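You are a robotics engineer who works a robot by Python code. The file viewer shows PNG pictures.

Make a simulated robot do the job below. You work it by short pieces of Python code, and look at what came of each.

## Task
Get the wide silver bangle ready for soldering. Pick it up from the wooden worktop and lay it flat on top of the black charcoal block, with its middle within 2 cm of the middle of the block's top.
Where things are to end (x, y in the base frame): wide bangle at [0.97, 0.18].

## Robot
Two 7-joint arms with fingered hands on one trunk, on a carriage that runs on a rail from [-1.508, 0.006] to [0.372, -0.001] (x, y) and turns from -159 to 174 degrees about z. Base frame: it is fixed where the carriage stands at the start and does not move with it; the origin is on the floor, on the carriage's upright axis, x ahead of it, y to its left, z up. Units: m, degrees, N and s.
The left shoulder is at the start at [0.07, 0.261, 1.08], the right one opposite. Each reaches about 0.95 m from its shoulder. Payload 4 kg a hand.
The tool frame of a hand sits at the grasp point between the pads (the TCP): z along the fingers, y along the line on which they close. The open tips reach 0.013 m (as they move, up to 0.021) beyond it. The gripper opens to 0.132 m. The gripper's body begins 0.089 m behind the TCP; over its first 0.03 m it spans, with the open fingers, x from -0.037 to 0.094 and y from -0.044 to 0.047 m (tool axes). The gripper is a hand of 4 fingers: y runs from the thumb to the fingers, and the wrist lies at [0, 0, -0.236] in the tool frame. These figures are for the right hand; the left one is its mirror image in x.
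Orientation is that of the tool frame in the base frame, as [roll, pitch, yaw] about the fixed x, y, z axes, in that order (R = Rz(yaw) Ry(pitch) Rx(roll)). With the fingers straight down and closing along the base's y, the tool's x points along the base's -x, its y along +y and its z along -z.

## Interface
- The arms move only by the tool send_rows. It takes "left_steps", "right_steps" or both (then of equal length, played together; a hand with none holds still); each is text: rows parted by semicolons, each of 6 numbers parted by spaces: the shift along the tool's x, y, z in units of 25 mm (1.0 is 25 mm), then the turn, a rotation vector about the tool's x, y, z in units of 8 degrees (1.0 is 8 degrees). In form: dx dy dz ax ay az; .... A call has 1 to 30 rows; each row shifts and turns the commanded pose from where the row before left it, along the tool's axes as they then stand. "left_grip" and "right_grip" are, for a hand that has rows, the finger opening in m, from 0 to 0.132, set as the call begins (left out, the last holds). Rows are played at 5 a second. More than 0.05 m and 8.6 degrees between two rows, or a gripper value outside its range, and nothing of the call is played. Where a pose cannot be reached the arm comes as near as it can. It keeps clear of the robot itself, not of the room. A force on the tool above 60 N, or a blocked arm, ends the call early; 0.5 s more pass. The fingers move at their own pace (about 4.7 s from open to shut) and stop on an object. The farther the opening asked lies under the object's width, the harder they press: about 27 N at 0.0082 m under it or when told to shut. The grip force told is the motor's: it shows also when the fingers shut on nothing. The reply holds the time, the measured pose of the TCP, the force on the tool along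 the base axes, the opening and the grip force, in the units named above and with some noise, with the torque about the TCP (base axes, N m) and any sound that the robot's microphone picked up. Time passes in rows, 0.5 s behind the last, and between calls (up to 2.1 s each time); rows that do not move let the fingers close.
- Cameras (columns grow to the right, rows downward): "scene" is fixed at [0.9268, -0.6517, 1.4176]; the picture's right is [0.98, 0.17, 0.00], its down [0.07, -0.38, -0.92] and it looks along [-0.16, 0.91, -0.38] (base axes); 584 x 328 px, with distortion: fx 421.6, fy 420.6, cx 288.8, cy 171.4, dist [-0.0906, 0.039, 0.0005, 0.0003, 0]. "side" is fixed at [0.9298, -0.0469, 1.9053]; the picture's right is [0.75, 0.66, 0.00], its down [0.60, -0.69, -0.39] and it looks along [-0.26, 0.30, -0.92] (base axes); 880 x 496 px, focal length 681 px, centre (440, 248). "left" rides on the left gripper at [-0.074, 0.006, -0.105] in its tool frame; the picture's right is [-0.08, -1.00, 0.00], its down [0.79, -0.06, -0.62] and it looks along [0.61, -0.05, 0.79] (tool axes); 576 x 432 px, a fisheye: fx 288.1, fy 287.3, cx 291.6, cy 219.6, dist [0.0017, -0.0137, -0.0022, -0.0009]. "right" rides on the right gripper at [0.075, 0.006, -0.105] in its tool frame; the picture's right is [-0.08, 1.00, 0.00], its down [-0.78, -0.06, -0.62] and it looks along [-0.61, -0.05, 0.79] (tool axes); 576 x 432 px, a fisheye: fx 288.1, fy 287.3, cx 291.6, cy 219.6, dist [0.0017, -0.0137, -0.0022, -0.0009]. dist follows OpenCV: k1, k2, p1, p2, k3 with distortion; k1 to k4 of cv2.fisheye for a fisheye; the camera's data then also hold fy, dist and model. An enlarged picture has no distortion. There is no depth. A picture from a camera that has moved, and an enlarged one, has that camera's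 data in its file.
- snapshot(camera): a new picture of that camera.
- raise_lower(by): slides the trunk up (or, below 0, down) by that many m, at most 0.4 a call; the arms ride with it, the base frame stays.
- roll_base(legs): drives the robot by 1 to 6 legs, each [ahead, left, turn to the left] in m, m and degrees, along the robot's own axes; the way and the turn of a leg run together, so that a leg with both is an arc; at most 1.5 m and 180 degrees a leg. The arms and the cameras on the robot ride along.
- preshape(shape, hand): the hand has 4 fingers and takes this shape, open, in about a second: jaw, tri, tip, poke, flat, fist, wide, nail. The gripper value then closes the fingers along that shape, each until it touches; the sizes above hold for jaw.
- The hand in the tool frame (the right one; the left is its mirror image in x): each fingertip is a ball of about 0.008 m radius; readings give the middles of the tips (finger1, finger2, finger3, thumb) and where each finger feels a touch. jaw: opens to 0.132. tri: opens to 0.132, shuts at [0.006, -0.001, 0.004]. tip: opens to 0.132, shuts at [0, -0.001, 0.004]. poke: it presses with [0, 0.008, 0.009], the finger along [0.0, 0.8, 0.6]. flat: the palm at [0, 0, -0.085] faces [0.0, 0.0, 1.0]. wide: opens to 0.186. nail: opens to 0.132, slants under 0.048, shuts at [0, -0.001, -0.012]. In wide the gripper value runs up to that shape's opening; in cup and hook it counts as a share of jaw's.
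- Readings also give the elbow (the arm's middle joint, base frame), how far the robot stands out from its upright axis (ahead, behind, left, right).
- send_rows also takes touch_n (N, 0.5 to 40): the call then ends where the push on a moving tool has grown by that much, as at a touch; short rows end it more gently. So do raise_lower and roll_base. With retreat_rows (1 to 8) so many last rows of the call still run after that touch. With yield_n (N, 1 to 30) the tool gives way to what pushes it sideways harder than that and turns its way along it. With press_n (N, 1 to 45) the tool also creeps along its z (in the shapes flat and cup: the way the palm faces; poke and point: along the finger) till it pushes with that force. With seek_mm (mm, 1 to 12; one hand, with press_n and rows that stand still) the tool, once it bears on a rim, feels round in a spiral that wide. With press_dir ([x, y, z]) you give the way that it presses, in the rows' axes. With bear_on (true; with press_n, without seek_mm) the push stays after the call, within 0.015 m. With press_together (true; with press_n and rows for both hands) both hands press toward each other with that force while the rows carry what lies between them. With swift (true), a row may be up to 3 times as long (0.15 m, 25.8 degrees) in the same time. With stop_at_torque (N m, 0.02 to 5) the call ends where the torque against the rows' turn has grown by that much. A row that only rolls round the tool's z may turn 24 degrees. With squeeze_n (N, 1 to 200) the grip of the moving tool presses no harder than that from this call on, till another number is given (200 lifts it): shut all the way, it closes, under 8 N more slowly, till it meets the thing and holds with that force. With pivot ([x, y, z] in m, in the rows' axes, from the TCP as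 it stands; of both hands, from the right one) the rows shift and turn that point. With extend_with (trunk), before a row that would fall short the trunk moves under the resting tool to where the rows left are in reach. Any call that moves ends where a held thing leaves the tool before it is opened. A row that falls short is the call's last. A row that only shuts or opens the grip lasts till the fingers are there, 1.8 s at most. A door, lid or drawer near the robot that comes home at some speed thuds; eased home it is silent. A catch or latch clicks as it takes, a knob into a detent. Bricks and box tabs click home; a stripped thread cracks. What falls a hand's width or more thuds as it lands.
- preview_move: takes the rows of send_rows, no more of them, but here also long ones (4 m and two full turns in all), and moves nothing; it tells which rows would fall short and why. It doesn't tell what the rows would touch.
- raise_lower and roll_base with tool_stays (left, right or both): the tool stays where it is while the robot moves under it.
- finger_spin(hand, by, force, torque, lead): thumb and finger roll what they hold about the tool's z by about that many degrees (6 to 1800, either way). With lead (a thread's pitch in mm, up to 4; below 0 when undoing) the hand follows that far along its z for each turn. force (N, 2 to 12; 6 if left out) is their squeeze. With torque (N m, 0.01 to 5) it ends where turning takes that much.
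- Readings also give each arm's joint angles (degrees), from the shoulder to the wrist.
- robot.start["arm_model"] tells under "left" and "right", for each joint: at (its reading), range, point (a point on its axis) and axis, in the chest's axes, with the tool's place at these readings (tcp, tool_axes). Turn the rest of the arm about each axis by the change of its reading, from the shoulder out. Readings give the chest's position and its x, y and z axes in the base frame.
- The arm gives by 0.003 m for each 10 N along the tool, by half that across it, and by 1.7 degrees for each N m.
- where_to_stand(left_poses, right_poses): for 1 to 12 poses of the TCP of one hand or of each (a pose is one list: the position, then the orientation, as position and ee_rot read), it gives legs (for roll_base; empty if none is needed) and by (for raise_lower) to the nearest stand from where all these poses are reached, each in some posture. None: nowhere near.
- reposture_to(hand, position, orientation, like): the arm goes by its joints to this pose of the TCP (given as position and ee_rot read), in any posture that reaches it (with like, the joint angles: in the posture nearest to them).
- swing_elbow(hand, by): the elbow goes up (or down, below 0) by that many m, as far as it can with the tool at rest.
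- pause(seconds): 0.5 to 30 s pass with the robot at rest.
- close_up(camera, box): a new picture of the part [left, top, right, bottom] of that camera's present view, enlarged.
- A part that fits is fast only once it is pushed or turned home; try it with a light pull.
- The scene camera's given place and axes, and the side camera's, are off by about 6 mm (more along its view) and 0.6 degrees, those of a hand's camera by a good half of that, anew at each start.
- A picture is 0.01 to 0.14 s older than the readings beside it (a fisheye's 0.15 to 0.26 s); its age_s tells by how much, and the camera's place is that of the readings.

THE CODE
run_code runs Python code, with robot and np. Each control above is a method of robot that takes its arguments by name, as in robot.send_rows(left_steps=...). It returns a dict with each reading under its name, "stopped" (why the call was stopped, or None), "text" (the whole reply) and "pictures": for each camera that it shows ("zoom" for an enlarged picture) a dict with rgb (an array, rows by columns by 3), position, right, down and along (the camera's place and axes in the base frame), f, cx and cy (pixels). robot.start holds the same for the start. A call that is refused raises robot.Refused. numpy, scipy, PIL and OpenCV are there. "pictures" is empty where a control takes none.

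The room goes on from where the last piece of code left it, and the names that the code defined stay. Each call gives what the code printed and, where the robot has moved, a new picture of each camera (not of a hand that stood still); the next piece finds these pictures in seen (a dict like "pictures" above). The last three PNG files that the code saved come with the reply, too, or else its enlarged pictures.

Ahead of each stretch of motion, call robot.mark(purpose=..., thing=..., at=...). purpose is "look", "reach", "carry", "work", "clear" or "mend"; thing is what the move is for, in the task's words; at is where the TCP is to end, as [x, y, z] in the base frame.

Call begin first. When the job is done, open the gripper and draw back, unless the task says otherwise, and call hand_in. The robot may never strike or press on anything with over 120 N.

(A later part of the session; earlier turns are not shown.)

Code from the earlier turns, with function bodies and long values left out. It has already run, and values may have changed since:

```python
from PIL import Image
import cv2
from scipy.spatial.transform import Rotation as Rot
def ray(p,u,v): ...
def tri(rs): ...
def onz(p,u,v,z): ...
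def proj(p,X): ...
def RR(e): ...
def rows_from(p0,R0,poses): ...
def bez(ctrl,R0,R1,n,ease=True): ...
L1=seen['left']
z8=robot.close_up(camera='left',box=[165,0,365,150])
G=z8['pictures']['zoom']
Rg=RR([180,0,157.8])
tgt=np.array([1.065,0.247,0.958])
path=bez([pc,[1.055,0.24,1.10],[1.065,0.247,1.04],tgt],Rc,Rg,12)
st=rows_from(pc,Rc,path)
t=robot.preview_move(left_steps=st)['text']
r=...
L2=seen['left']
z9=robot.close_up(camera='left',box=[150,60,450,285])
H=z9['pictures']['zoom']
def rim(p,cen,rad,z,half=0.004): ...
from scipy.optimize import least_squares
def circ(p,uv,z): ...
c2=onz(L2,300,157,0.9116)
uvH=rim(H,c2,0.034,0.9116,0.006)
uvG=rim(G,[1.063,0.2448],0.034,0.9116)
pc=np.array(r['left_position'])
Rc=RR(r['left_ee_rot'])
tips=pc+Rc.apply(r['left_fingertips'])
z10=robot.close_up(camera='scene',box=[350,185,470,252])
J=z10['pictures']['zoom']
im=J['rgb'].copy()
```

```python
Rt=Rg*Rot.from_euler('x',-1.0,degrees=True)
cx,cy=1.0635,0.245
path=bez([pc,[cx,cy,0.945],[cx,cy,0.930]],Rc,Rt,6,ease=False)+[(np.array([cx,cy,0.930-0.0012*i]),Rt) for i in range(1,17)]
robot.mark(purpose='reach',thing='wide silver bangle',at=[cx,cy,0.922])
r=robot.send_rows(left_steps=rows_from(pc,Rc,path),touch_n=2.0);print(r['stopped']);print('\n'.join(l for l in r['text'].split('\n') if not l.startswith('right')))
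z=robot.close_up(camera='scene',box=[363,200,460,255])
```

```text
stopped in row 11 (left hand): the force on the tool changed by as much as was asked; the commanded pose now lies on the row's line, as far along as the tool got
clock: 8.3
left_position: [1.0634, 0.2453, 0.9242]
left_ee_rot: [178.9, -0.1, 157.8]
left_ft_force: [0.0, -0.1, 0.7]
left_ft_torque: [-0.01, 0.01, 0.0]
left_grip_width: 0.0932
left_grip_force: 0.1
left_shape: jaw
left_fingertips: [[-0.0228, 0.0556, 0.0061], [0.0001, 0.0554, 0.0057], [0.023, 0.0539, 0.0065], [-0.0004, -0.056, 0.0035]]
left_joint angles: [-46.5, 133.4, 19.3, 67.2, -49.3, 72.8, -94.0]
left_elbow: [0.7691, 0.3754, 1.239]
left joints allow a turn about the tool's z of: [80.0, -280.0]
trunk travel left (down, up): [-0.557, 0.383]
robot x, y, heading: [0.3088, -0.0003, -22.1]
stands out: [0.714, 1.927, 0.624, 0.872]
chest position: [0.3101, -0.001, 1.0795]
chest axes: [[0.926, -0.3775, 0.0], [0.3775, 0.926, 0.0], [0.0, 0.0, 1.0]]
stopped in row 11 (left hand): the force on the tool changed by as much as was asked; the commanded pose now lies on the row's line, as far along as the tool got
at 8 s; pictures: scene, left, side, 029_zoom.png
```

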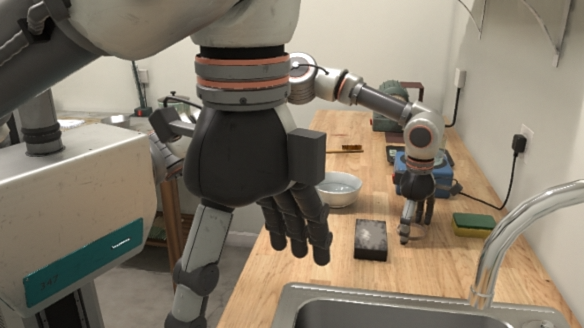

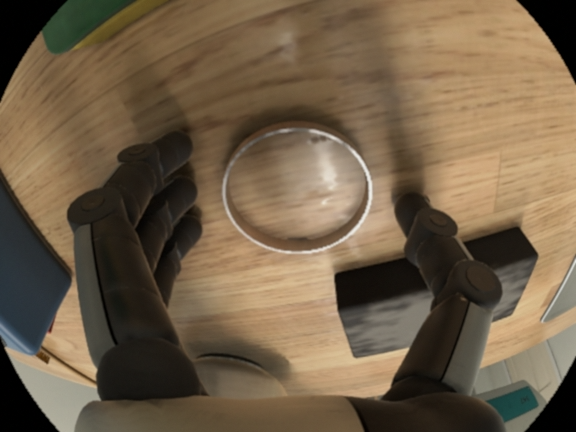

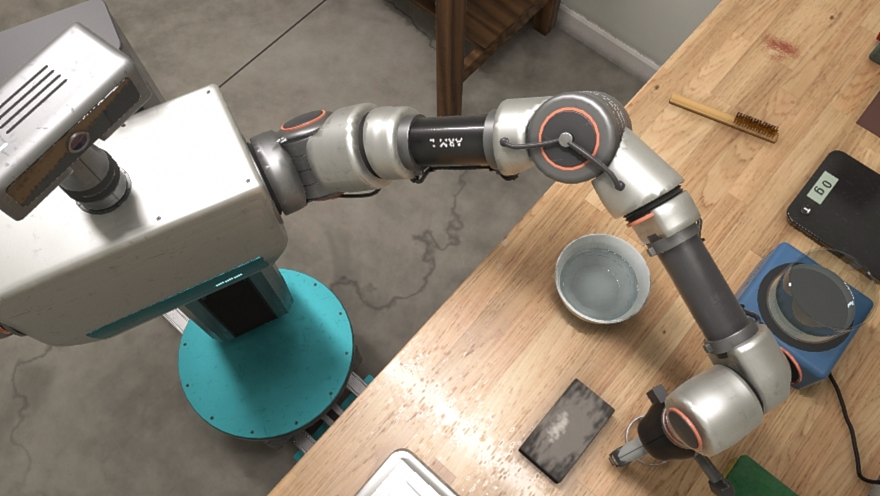

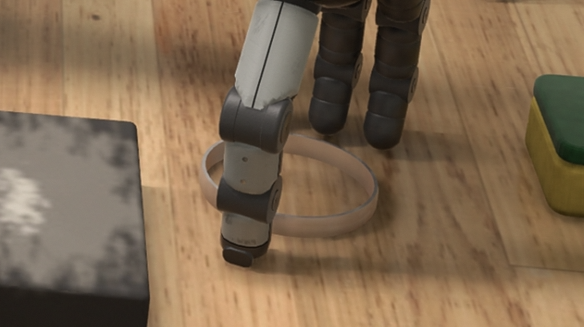

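```python
def show(r):print('\n'.join(l for l in r['text'].split('\n') if not l.startswith(('right','chest','stands','trunk'))))
H2=robot.close_up(camera='left',box=[170,70,430,300])['pictures']['zoom']
uv2=rim(H2,[1.0635,0.243],0.034,0.9205,0.004)
pc=np.array(r['left_position']);Rc=RR(r['left_ee_rot'])
for zz in (0.919,0.9205,0.922):
    q,e=circ(H2,uv2,zz);print(zz,q,e,'in tool',Rc.inv().apply([q[0],q[1],zz]-pc))
q,e=circ(H2,uv2,0.9205);off=Rc.inv().apply([q[0],q[1],0.9205]-pc)
if abs(off[0])<0.003 and abs(off[1])<0.005:
    robot.mark(purpose='reach',thing='wide silver bangle',at=[cx,cy,0.9245])
    r=robot.send_rows(left_steps='0 0 -0.016 0 0 0; '+'; '.join(['0 0 0 0 0 0']*8),left_grip=0.0,squeeze_n=8);show(r)
    z=robot.close_up(camera='scene',box=[363,200,460,255])
    H3=robot.close_up(camera='left',box=[170,70,430,300])['pictures']['zoom']
```

```text
0.919 [1.0627 0.2433 0.0341] 3.397437987116489e-05 in tool [-0.0001 -0.0022  0.0052]
0.9205 [1.0636 0.243  0.0337] 3.350213100345931e-05 in tool [-0.0011 -0.0021  0.0037]
0.922 [1.0646 0.2427 0.0332] 3.303001689911739e-05 in tool [-0.0021 -0.002   0.0022]
clock: 12.5
left_position: [1.0628, 0.2452, 0.9255]
left_ee_rot: [178.9, -0.1, 157.8]
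left_ft_force: [-1.0, 0.6, -0.8]
left_mean force: [0.09, 0.16, 0.36]
left_ft_torque: [0.01, 0.01, 0.0]
left_grip_width: 0.0601
left_grip_force: 8.2
left_shape: jaw
left_fingertips: [[-0.0231, 0.0312, 0.0041], [0.0003, 0.0384, 0.005], [0.0227, 0.0307, 0.0054], [0.0003, -0.0448, 0.0034]]
left_touch: [[-0.0193, 0.0246, 0.0064], [0.0001, 0.0325, 0.0071], [0.0211, 0.0259, 0.007], [0.0006, -0.0377, 0.006]]
left_joint angles: [-46.4, 133.4, 19.3, 67.2, -49.3, 72.9, -94.0]
left_elbow: [0.7691, 0.3754, 1.239]
left joints allow a turn about the tool's z of: [80.0, -280.0]
robot x, y, heading: [0.3088, -0.0003, -22.1]
at 13 s; pictures: scene, left, side, 031_zoom.png, 033_zoom.png, 034_zoom.png
```

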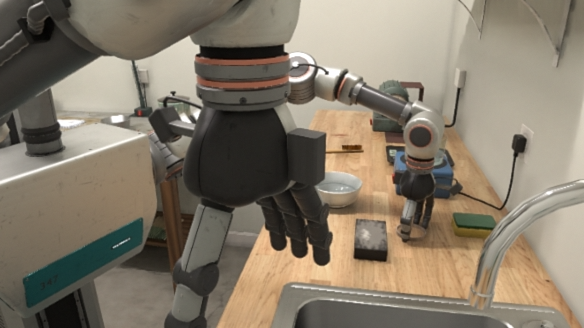

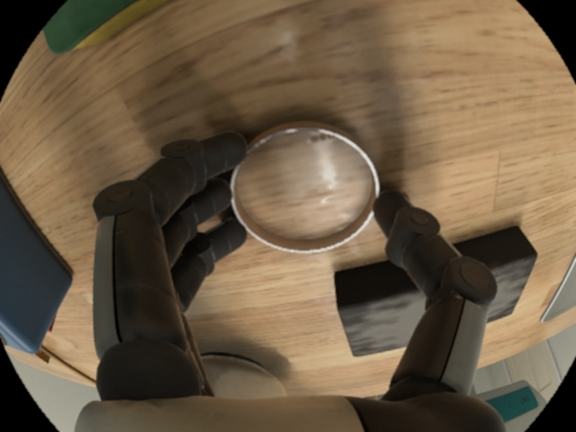

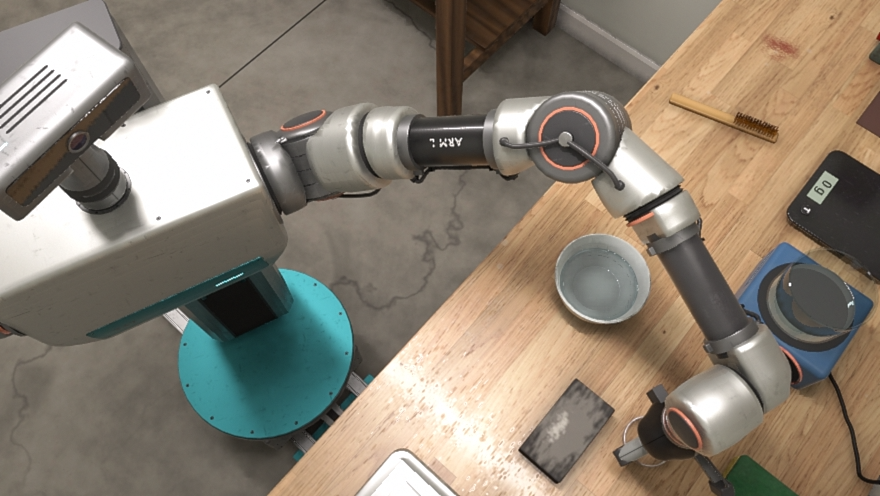

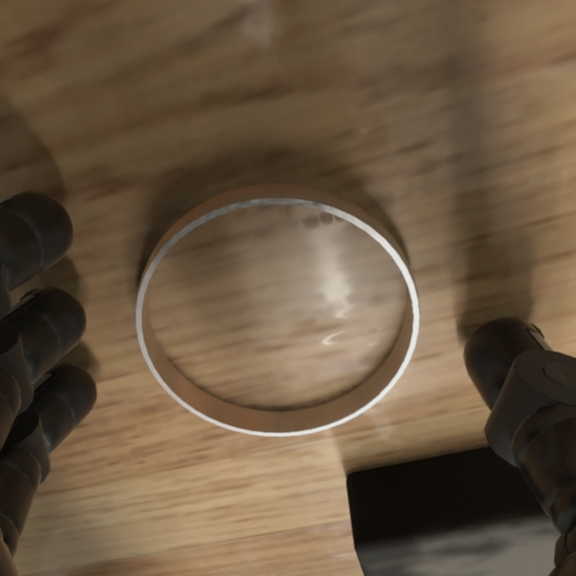

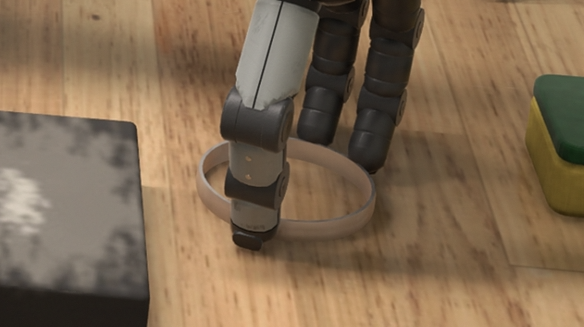

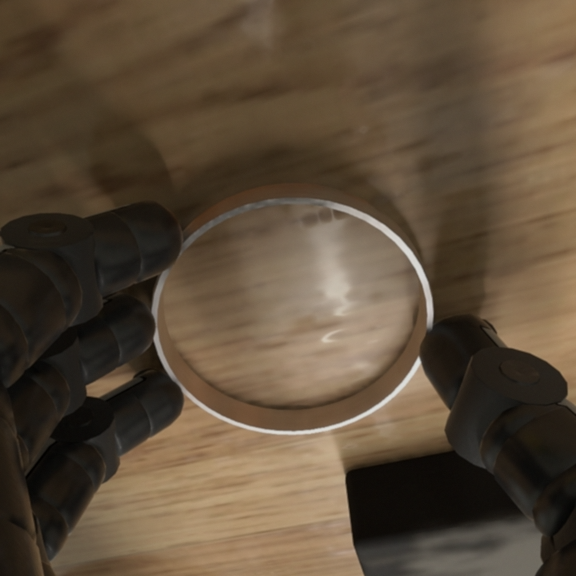

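```python
L3=seen['left']
def ring_in_tool(Hh,r,guess=(0,-0.004,0.005)):
    pc=np.array(r['left_position']);Rc=RR(r['left_ee_rot']);g=pc+Rc.apply(guess)
    uv=rim(Hh,g,0.034,g[2],0.004);rays=[ray(Hh,u,v) for u,v in uv];o=rays[0][0];Dd=np.array([d for _,d in rays])
    def res(q):
        n=np.array([q[3],q[4],1.]);t=((q[:3]-o)@n)/(Dd@n);return np.linalg.norm(o+Dd*t[:,None]-q[:3],axis=1)-0.0338
    f=least_squares(res,[*g,0,0],loss='cauchy',f_scale=0.0002)
    return f.x[:3],Rc.inv().apply(f.x[:3]-pc),np.degrees(f.x[3:]),np.median(abs(f.fun))
print('before',ring_in_tool(H3,r))
pg=np.array([1.0632,0.2452,0.925])
path=[(pg+[0,0,d],Rt) for d in (0.002,0.007,0.014,0.022)]
robot.mark(purpose='carry',thing='wide silver bangle',at=[0.968,0.178,0.955])
r=robot.send_rows(left_steps=rows_from(pg,Rt,path));show(r)
z=robot.close_up(camera='scene',box=[345,190,460,255])
H4=robot.close_up(camera='left',box=[170,70,430,300])['pictures']['zoom']
print('after',ring_in_tool(H4,r))
K=robot.close_up(camera='left',box=[310,180,550,360])['pictures']['zoom']
```

```text
before (array([1.0621, 0.239 , 0.9195]), array([-0.0017, -0.0061,  0.0059]), array([ 0.1028, -0.083 ]), np.float64(4.474901399643266e-05))
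clock: 13.8
left_position: [1.0638, 0.245, 0.9481]
left_ee_rot: [178.9, -0.1, 157.9]
left_ft_force: [0.5, -0.4, 0.1]
left_ft_torque: [0.01, 0.04, -0.01]
left_grip_width: 0.0545
left_grip_force: 8.1
left_shape: jaw
left_fingertips: [[-0.0232, 0.0296, 0.0061], [-0.0001, 0.0336, 0.0061], [0.0225, 0.0284, 0.0062], [0.0, -0.042, 0.0032]]
left_touch: [[-0.019, 0.0288, 0.0138], [0.0051, 0.034, 0.0139], [0.0194, 0.0289, 0.0146], [-0.0004, -0.0356, 0.0057]]
left_joint angles: [-44.8, 134.1, 19.3, 66.1, -48.8, 75.3, -94.5]
left_elbow: [0.7648, 0.3767, 1.2489]
left joints allow a turn about the tool's z of: [80.0, -270.0]
robot x, y, heading: [0.3088, -0.0003, -22.1]
after (array([1.0599, 0.2417, 0.9364]), array([ 0.0024, -0.0048,  0.0116]), array([1.26  , 0.1936]), np.float64(0.0002828969465114642))
at 14 s; pictures: scene, left, side, 037_zoom.png, 038_zoom.png, 039_zoom.png
```

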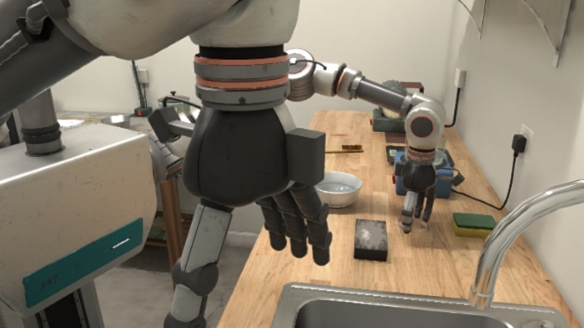

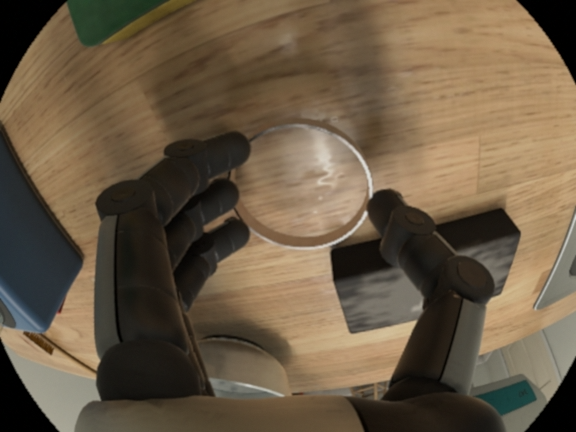

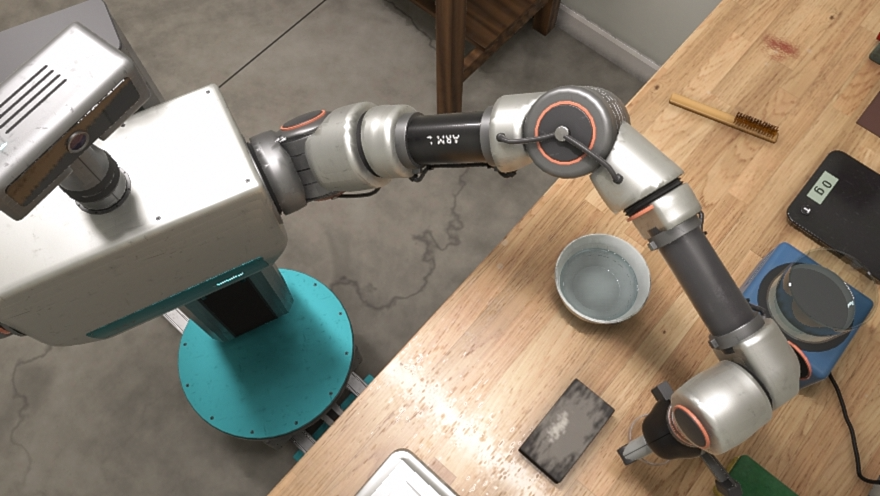

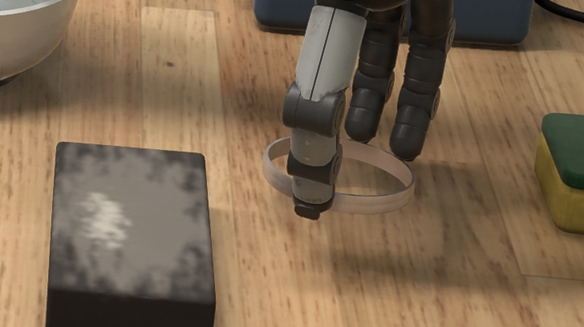

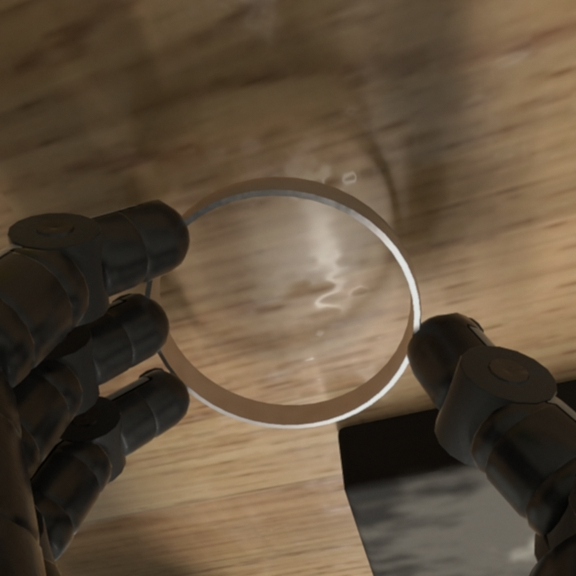

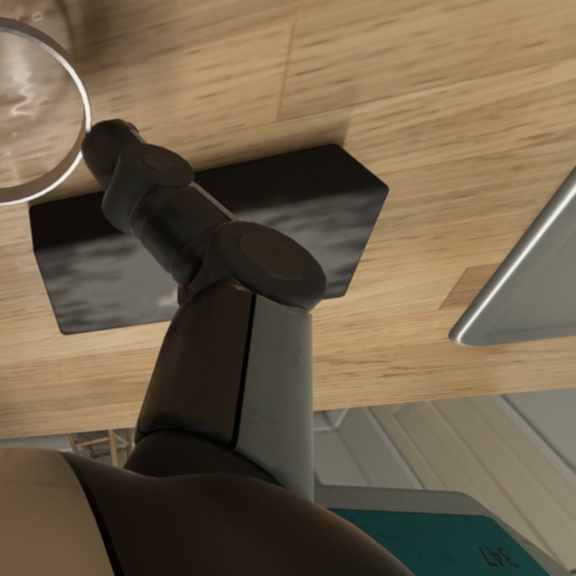

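```python
z=robot.close_up(camera='scene',box=[345,190,460,255])
zz=robot.close_up(camera='left',box=[170,70,430,300]);H5=zz['pictures']['zoom']
print(zz['text'])
q=robot.snapshot(camera='left');print(q['text']);print(q.keys())
```

```text
1.84 times; it has an f, cx and cy of its own
taken
dict_keys(['stopped', 'text', 'taken', 'pictures'])
at 14 s; pictures: 041_zoom.png, 042_zoom.png
```

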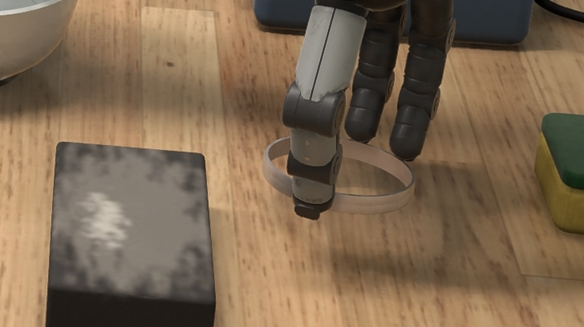

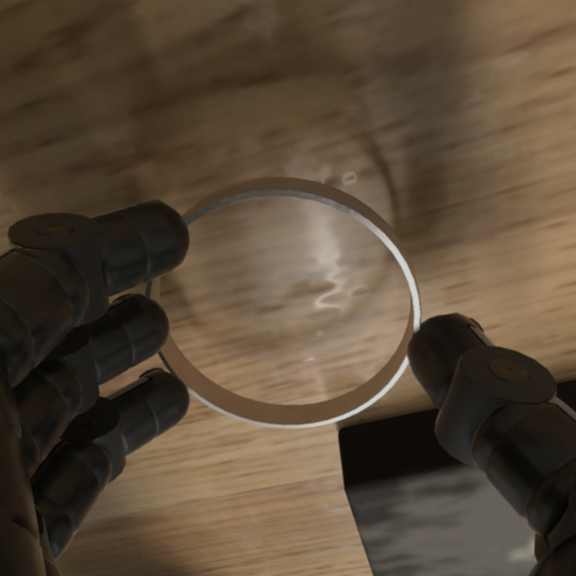

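```python
r=robot.pause(seconds=0.5);show(r)
z=robot.close_up(camera='scene',box=[363,195,460,250]);J2=z['pictures']['zoom']
H5=robot.close_up(camera='left',box=[170,70,430,300])['pictures']['zoom']
print(np.abs(H5['rgb'].astype(int)-H4['rgb']).mean())
```

```text
clock: 14.3
left_position: [1.0638, 0.2451, 0.948]
left_ee_rot: [178.9, -0.1, 157.8]
left_ft_force: [0.5, 0.7, -0.9]
left_mean force: [0.04, -0.05, -0.1]
left_ft_torque: [0.0, 0.02, 0.0]
left_grip_width: 0.0541
left_grip_force: 8.0
left_shape: jaw
left_fingertips: [[-0.0232, 0.0296, 0.0061], [-0.0001, 0.0336, 0.0061], [0.0225, 0.0284, 0.0062], [0.0, -0.042, 0.0032]]
left_touch: [[-0.0191, 0.0287, 0.014], [0.0054, 0.0333, 0.0144], [0.0197, 0.0296, 0.0146], [-0.0002, -0.0339, 0.0057]]
left_joint angles: [-44.8, 134.1, 19.3, 66.1, -48.7, 75.3, -94.5]
left_elbow: [0.7674, 0.376, 1.248]
robot x, y, heading: [0.3088, -0.0003, -22.1]
5.192450126993313
at 14 s; pictures: scene, side, 045_zoom.png, 046_zoom.png
```

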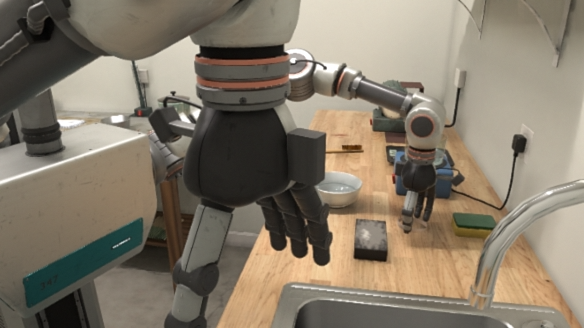

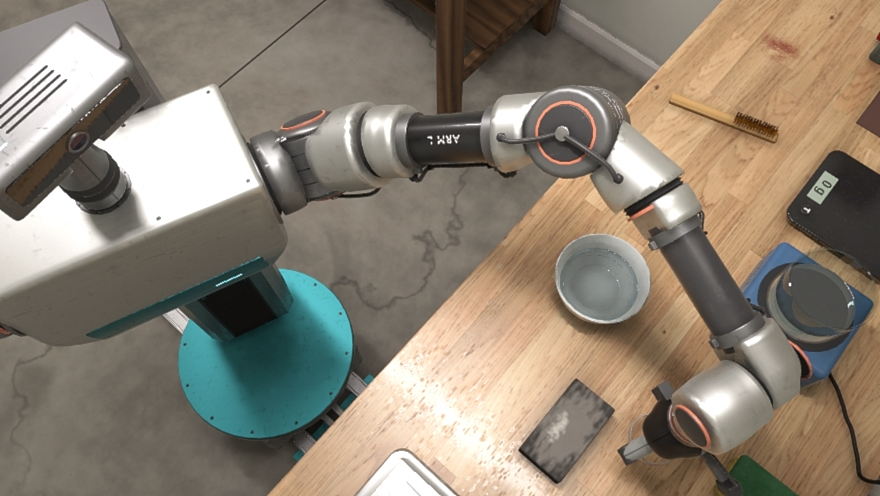

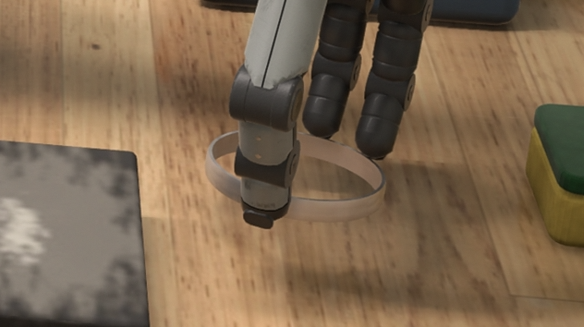

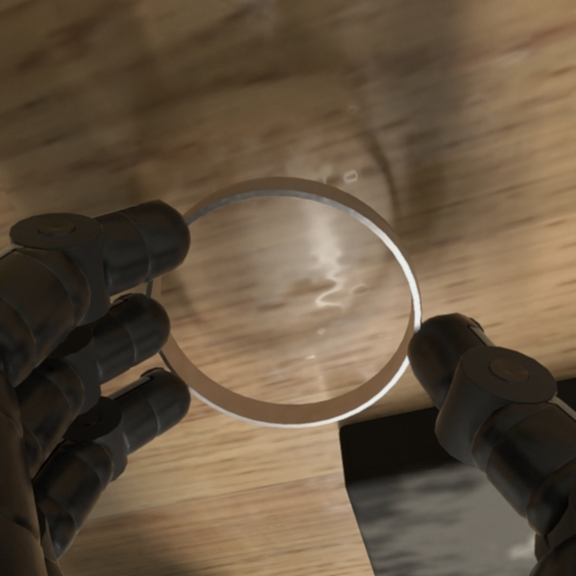

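```python
pc=np.array(r['left_position']);Rc=RR(r['left_ee_rot'])
def ringpts(q,a,rad=0.0338):
    Rr=Rot.from_euler('xy',q[3:5],degrees=True)
    return pc+Rc.apply(q[:3]+Rr.apply(np.c_[rad*np.cos(a),rad*np.sin(a),0*a]))
q=np.array([-0.001,-0.003,0.010,7,0.]);g=H5['rgb'][...,2].astype(np.float32)
for it in range(3):
    uv=[]
    for a in np.radians(np.r_[np.arange(-70,45,4),np.arange(140,255,4)]):
        rs=np.linspace(0.031,0.0365,56);u=proj(H5,ringpts(q,np.full(56,a),rs)).astype(np.float32)
        v=np.convolve(cv2.remap(g,u[None,:,0],u[None,:,1],cv2.INTER_LINEAR)[0],np.ones(9)/9,'same');uv.append(u[np.argmax(v)])
    o=Rc.inv().apply(H5['position']-pc);Dd=Rc.inv().apply([ray(H5,*u)[1] for u in uv])
    def res(q):
        n=Rot.from_euler('xy',q[3:5],degrees=True).apply([0,0,1.]);t=((q[:3]-o)@n)/(Dd@n);return np.linalg.norm(o+Dd*t[:,None]-q[:3],axis=1)-0.0338
    f=least_squares(res,q,loss='cauchy',f_scale=0.0002,x_scale=[.001,.001,.001,1,1]);q=f.x;print(q,np.median(abs(f.fun)))
qring=q
# block corners from hand pictures
for n,obs in [('+x+y',[(L1,226,77),(L2,336,263),(L3,338,310)]),('+x-y',[(L1,339,42),(L2,515,217),(L3,539,254)]),('-x+y',[(L1,246,131),(L2,353,319),(L3,354,358)])]:
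    print(n,tri([ray(*x) for x in obs]))
for zt in (0.940,0.942):
    P=np.array([onz(G,*uv,zt) for uv in [(216,355),(494,260),(519,419),(274,495)]]);print(P,P.mean(0))
print(circ(G,uvG,0.9195))
```

```text
[ 0.     -0.0036  0.0102  6.3369  0.6649] 3.928880903147566e-05
[-0.0001 -0.0035  0.01    6.4433  0.6415] 1.347077746197134e-05
[-0.0001 -0.0035  0.01    6.4352  0.595 ] 2.6741173607260776e-05
+x+y (array([1.0001, 0.2381, 0.9393]), [np.float64(0.00036969401975358484), np.float64(0.0009366328338275372), np.float64(0.0008499495096075554)])
+x-y (array([1.0006, 0.1103, 0.9412]), [np.float64(0.0008001033584137187), np.float64(0.00013777650239850544), np.float64(0.0006683818463668952)])
-x+y (array([0.932 , 0.2389, 0.9407]), [np.float64(0.0011051686550036112), np.float64(0.0009633302137772849), np.float64(0.0004136516171488439)])
[[0.9994 0.2396 0.94  ]
 [0.996  0.11   0.94  ]
 [0.9289 0.1102 0.94  ]
 [0.9303 0.2404 0.94  ]] [0.9637 0.1751 0.94  ]
[[0.9996 0.2391 0.942 ]
 [0.9962 0.1103 0.942 ]
 [0.9295 0.1105 0.942 ]
 [0.9309 0.2398 0.942 ]] [0.9641 0.1749 0.942 ]
(array([1.0626, 0.2441, 0.0338]), np.float64(3.0590400661920786e-05))
at 14 s; pictures: none, as the robot has not moved
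```

```python
Rp=Rg*Rot.from_euler('xy',[6.5,0.4],degrees=True).inv()
place=np.array([0.9665,0.177,0.9495])-Rp.apply([0,-0.0015,0.010]);print(place)
hov=place+[0,0,0.008]
path=bez([pc,pc+[0,0,0.06],hov+[0,0,0.045],hov],Rc,Rp,14)
st=rows_from(pc,Rc,path)
t=robot.preview_move(left_steps=st)['text'];print(t)
if t.startswith('every row'):
    robot.mark(purpose='carry',thing='wide silver bangle',at=place.round(4).tolist())
    r=robot.send_rows(left_steps=st);print(r['stopped']);show(r)
    z=robot.close_up(camera='scene',box=[323,205,420,265])
    H6=robot.close_up(camera='left',box=[130,70,470,300])['pictures']['zoom']
    z=robot.close_up(camera='side',box=[470,370,680,490])
```

```text
[0.9666 0.1774 0.9596]
every row is in reach
left fingertips at the last pose, as now bent (base frame): [[0.999, 0.196, 0.964], [0.979, 0.209, 0.965], [0.956, 0.213, 0.964], [0.951, 0.139, 0.959]]
None
clock: 17.5
left_position: [0.9661, 0.1771, 0.9656]
left_ee_rot: [173.8, 0.5, 157.9]
left_ft_force: [0.4, -0.6, -0.5]
left_ft_torque: [-0.01, 0.02, 0.01]
left_grip_width: 0.0541
left_grip_force: 7.8
left_shape: jaw
left_fingertips: [[-0.0232, 0.0296, 0.0061], [-0.0001, 0.0336, 0.0061], [0.0225, 0.0284, 0.0062], [0.0, -0.042, 0.0032]]
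left_touch: [[-0.0187, 0.0291, 0.0136], [0.0054, 0.0336, 0.0138], [0.0197, 0.0291, 0.0138], [0.0, -0.0352, 0.0049]]
left_joint angles: [-33.0, 135.4, 20.8, 91.0, -57.8, 73.3, -71.8]
left_elbow: [0.7294, 0.3829, 1.294]
left joints allow a turn about the tool's z of: [100.0, -250.0]
robot x, y, heading: [0.3088, -0.0003, -22.1]
at 17 s; pictures: scene, left, side, 050_zoom.png, 051_zoom.png, 052_zoom.png
```

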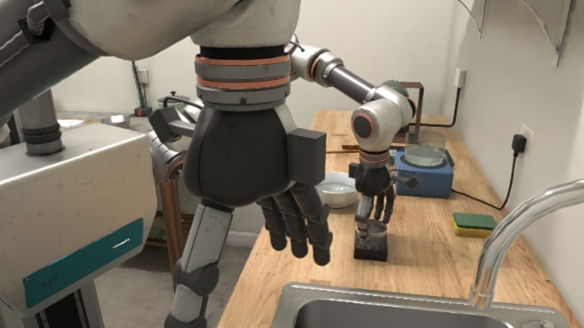

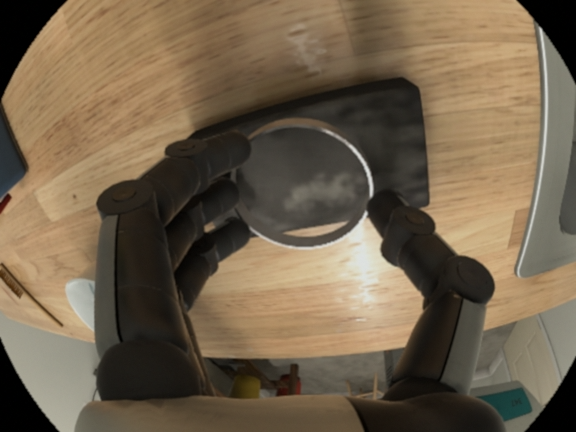

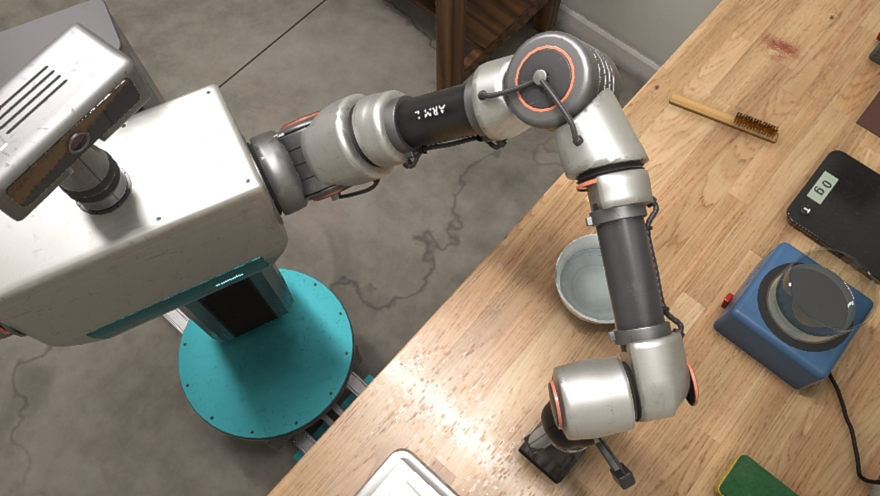

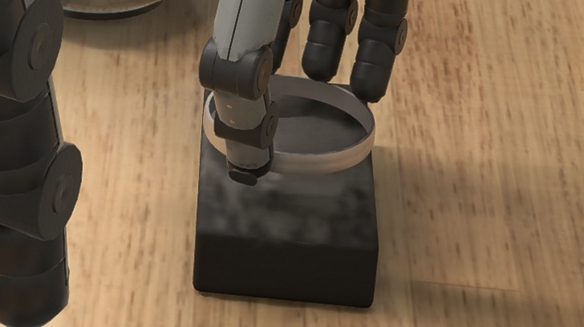

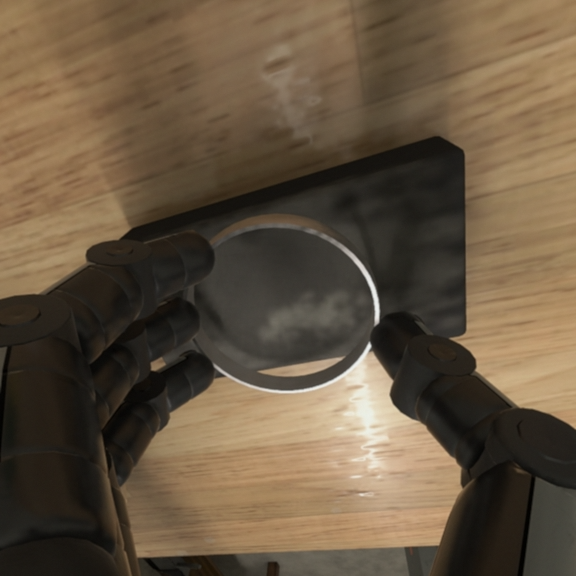

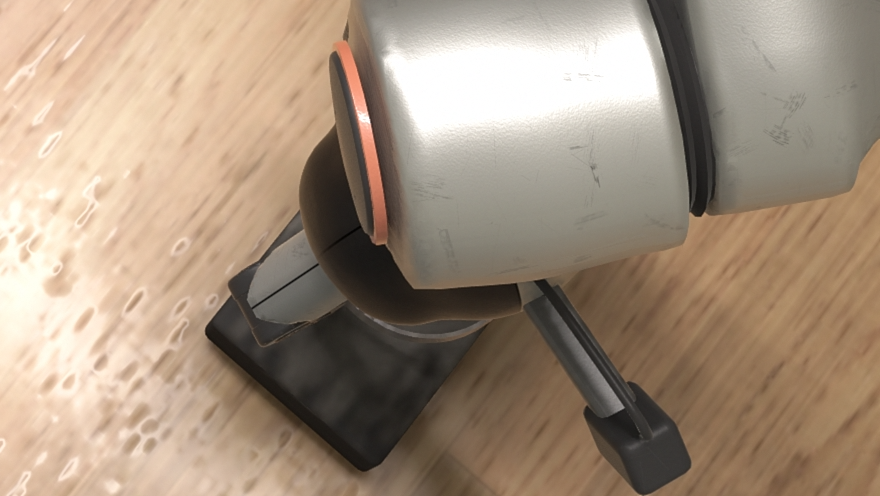

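```python
pc=np.array(r['left_position']);Rc=RR(r['left_ee_rot'])
print('ring (as the hand camera sees it)',pc+Rc.apply(qring[:3]))
for uv in [(300,364),(467,335),(465,152)]:print(onz(H6,*uv,0.940))
path=[(pc+[0,0,-0.001*i],Rc) for i in range(1,11)]
robot.mark(purpose='carry',thing='wide silver bangle',at=[0.966,0.177,0.9595])
r=robot.send_rows(left_steps=rows_from(pc,Rc,path),touch_n=1.5);show(r)
z=robot.close_up(camera='scene',box=[323,205,420,265])
H7=robot.close_up(camera='left',box=[130,70,470,300])['pictures']['zoom']
```

```text
ring (as the hand camera sees it) [0.9653 0.1748 0.9553]
[0.9312 0.1784 0.94  ]
[0.9307 0.11   0.94  ]
[0.9985 0.1096 0.94  ]
clock: 20.0
left_position: [0.9663, 0.1764, 0.9581]
left_ee_rot: [173.8, 0.5, 157.9]
left_ft_force: [0.3, 0.0, 0.0]
left_ft_torque: [0.04, 0.0, -0.02]
left_grip_width: 0.0541
left_grip_force: 7.6
left_shape: jaw
left_fingertips: [[-0.0232, 0.0296, 0.0061], [-0.0001, 0.0336, 0.0061], [0.0225, 0.0284, 0.0062], [0.0, -0.042, 0.0032]]
left_touch: [[-0.0194, 0.0298, 0.0139], [0.0053, 0.034, 0.0141], [0.0189, 0.0295, 0.0137], [0.0004, -0.0348, 0.0052]]
left_joint angles: [-33.7, 135.5, 20.6, 91.3, -58.1, 72.3, -71.5]
left_elbow: [0.7317, 0.3829, 1.2923]
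left joints allow a turn about the tool's z of: [100.0, -250.0]
robot x, y, heading: [0.3088, -0.0003, -22.1]
stopped in row 10 (left hand): the force on the tool changed by as much as was asked; the commanded pose now lies on the row's line, as far along as the tool got
at 20 s; pictures: scene, left, side, 055_zoom.png, 056_zoom.png
```

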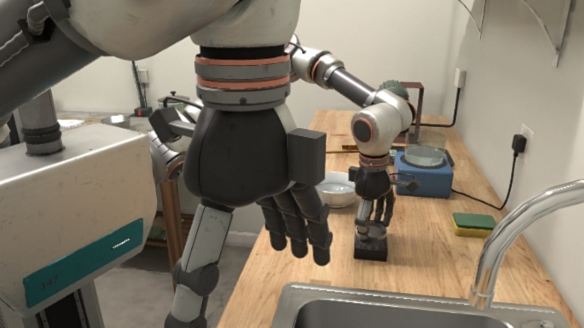

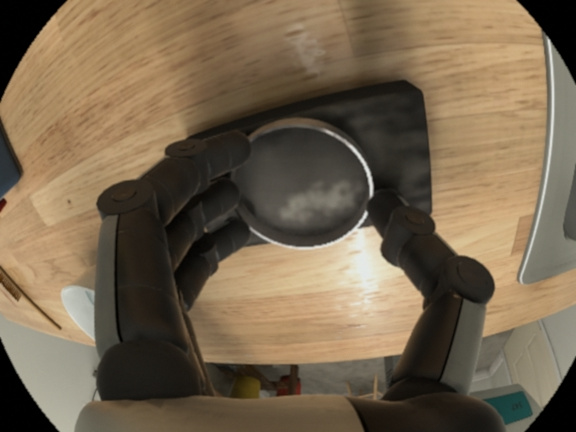

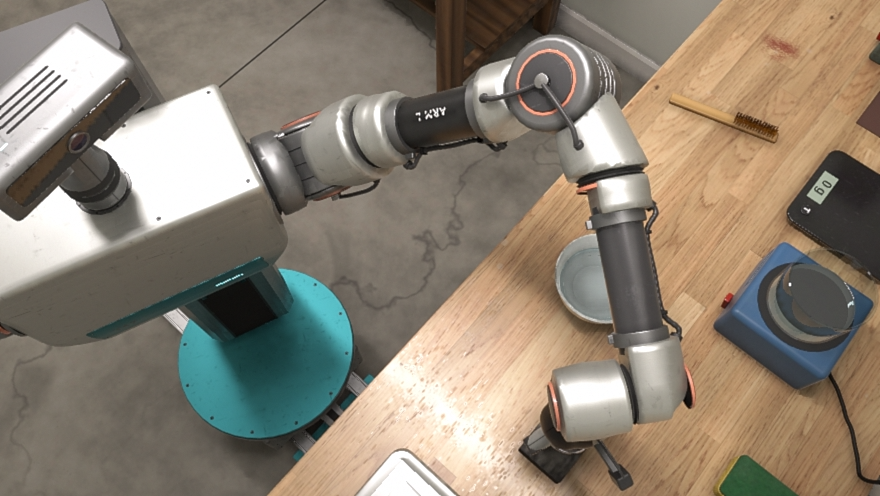

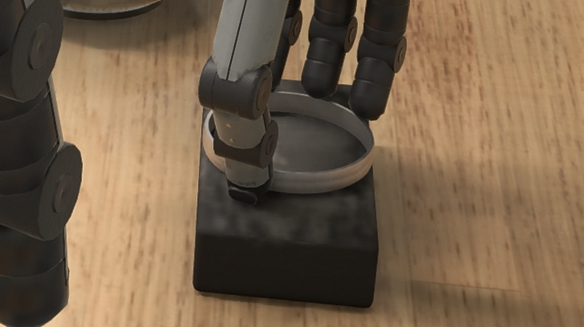

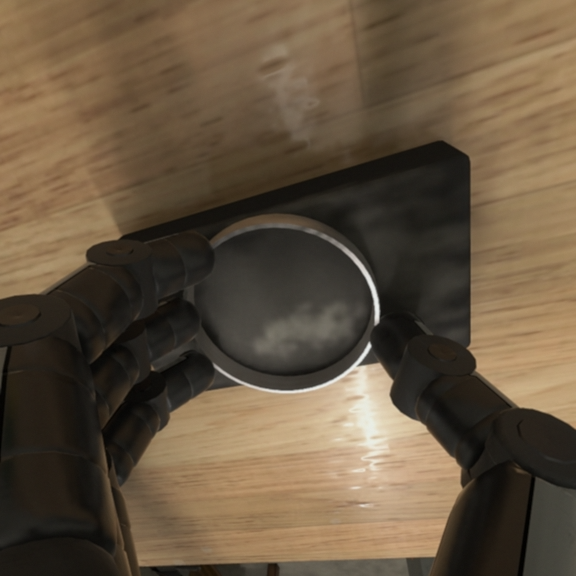

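```python
pc=np.array(r['left_position']);Rc=RR(r['left_ee_rot'])
end=np.array([0.87,0.215,1.10]);p1=pc+[0,0,0.002]
path=[(pc,Rc)]*3+[(pc+[0,0,0.0008],Rc),(p1,Rc)]+bez([p1,p1+[0,0,0.09],end],Rc,Rg,11)
st=rows_from(pc,Rc,path)
t=robot.preview_move(left_steps=st)['text'];print(t)
if t.startswith('every row'):
    robot.mark(purpose='clear',thing='wide silver bangle',at=end.tolist())
    r=robot.send_rows(left_steps=st,left_grip=0.11);print(r['stopped']);show(r)
    M1=robot.close_up(camera='scene',box=[323,205,420,265])['pictures']['zoom']
    M2=robot.close_up(camera='side',box=[500,360,720,496])['pictures']['zoom']
```

```text
every row is in reach
left fingertips at the last pose, as now bent (base frame): [[0.902, 0.234, 1.095], [0.883, 0.247, 1.096], [0.86, 0.251, 1.095], [0.854, 0.177, 1.097]]
None
clock: 25.1
left_position: [0.8697, 0.2143, 1.1008]
left_ee_rot: [179.7, 0.2, 157.9]
left_ft_force: [-0.1, 0.0, -0.5]
left_ft_torque: [0.0, -0.02, 0.02]
left_grip_width: 0.1107
left_grip_force: 0.1
left_shape: jaw
left_fingertips: [[-0.023, 0.0636, 0.0042], [0.0009, 0.0633, 0.0056], [0.0233, 0.0633, 0.0047], [-0.0004, -0.0651, 0.0041]]
left_joint angles: [-8.5, 127.5, 19.1, 98.0, -52.6, 91.8, -72.0]
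left_elbow: [0.6425, 0.4568, 1.3074]
left joints allow a turn about the tool's z of: [110.0, -260.0]
robot x, y, heading: [0.3088, -0.0002, -22.1]
at 25 s; pictures: scene, left, side, 060_zoom.png, 061_zoom.png
```

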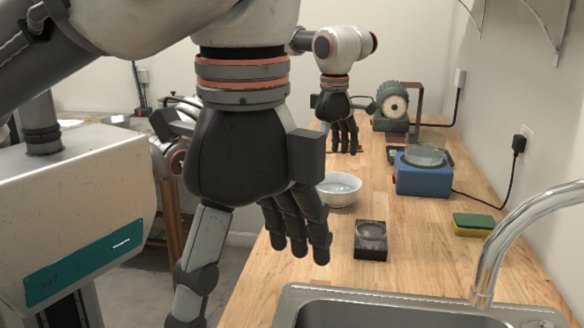

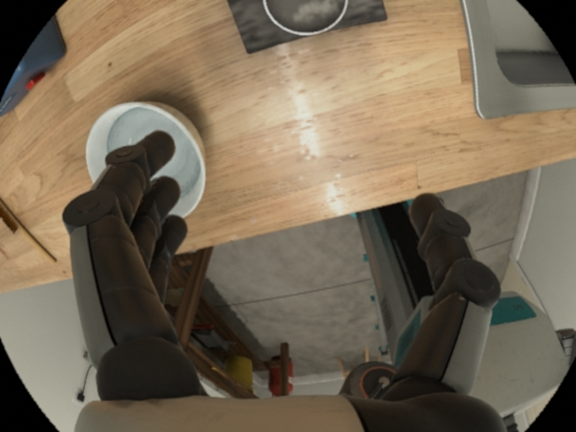

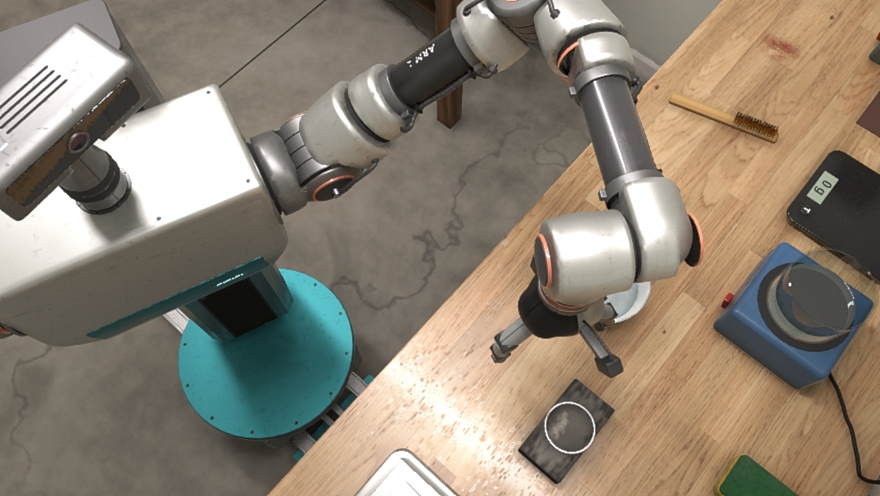

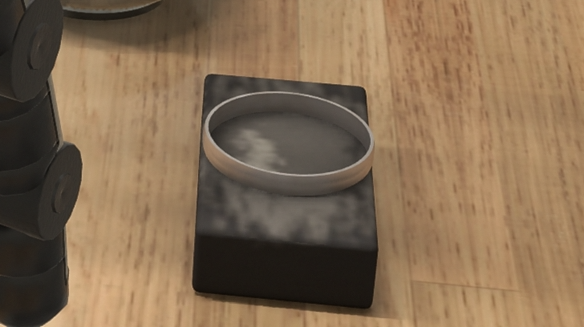

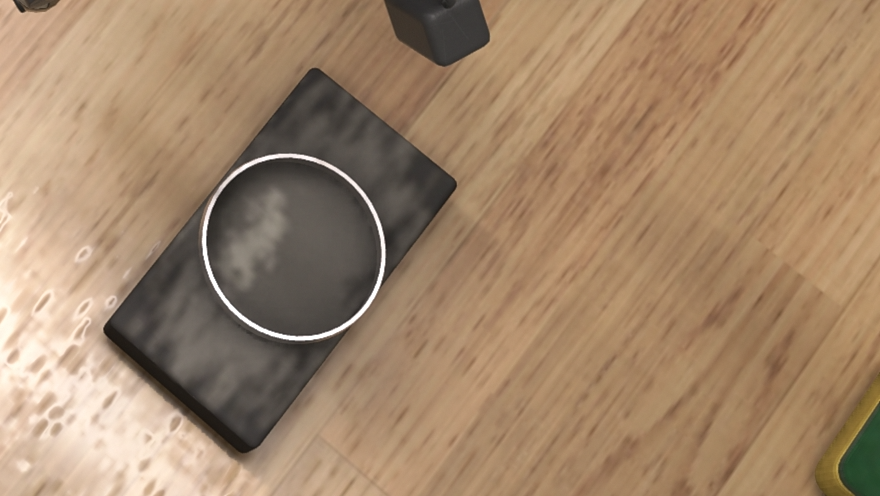

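```python
bc=np.mean([onz(M2,*uv,0.933) for uv in [(314,66),(458,183),(253,448),(104,325)]],0)
g0=onz(M2,294,247,0.9425);cc,e=circ(M2,rim(M2,g0,0.034,0.9425),0.9425)
print('block',bc,'bangle',cc,'offset',np.linalg.norm(cc[:2]-bc[:2]),'fit',e)
print('rim middle by both cameras',tri([ray(M2,294,247),ray(M1,289,132)]))
```

```text
block [0.9694 0.1773 0.933 ] bangle [0.9702 0.1796 0.0339] offset 0.0024292853441529602 fit 4.492612008130323e-05
rim middle by both cameras (array([0.9683, 0.1792, 0.9429]), [np.float64(0.002472169439735352), np.float64(0.0024721694397355073)])
at 25 s; pictures: none, as the robot has not moved
```

Request:
hand_in()

```text
Handed in.
```

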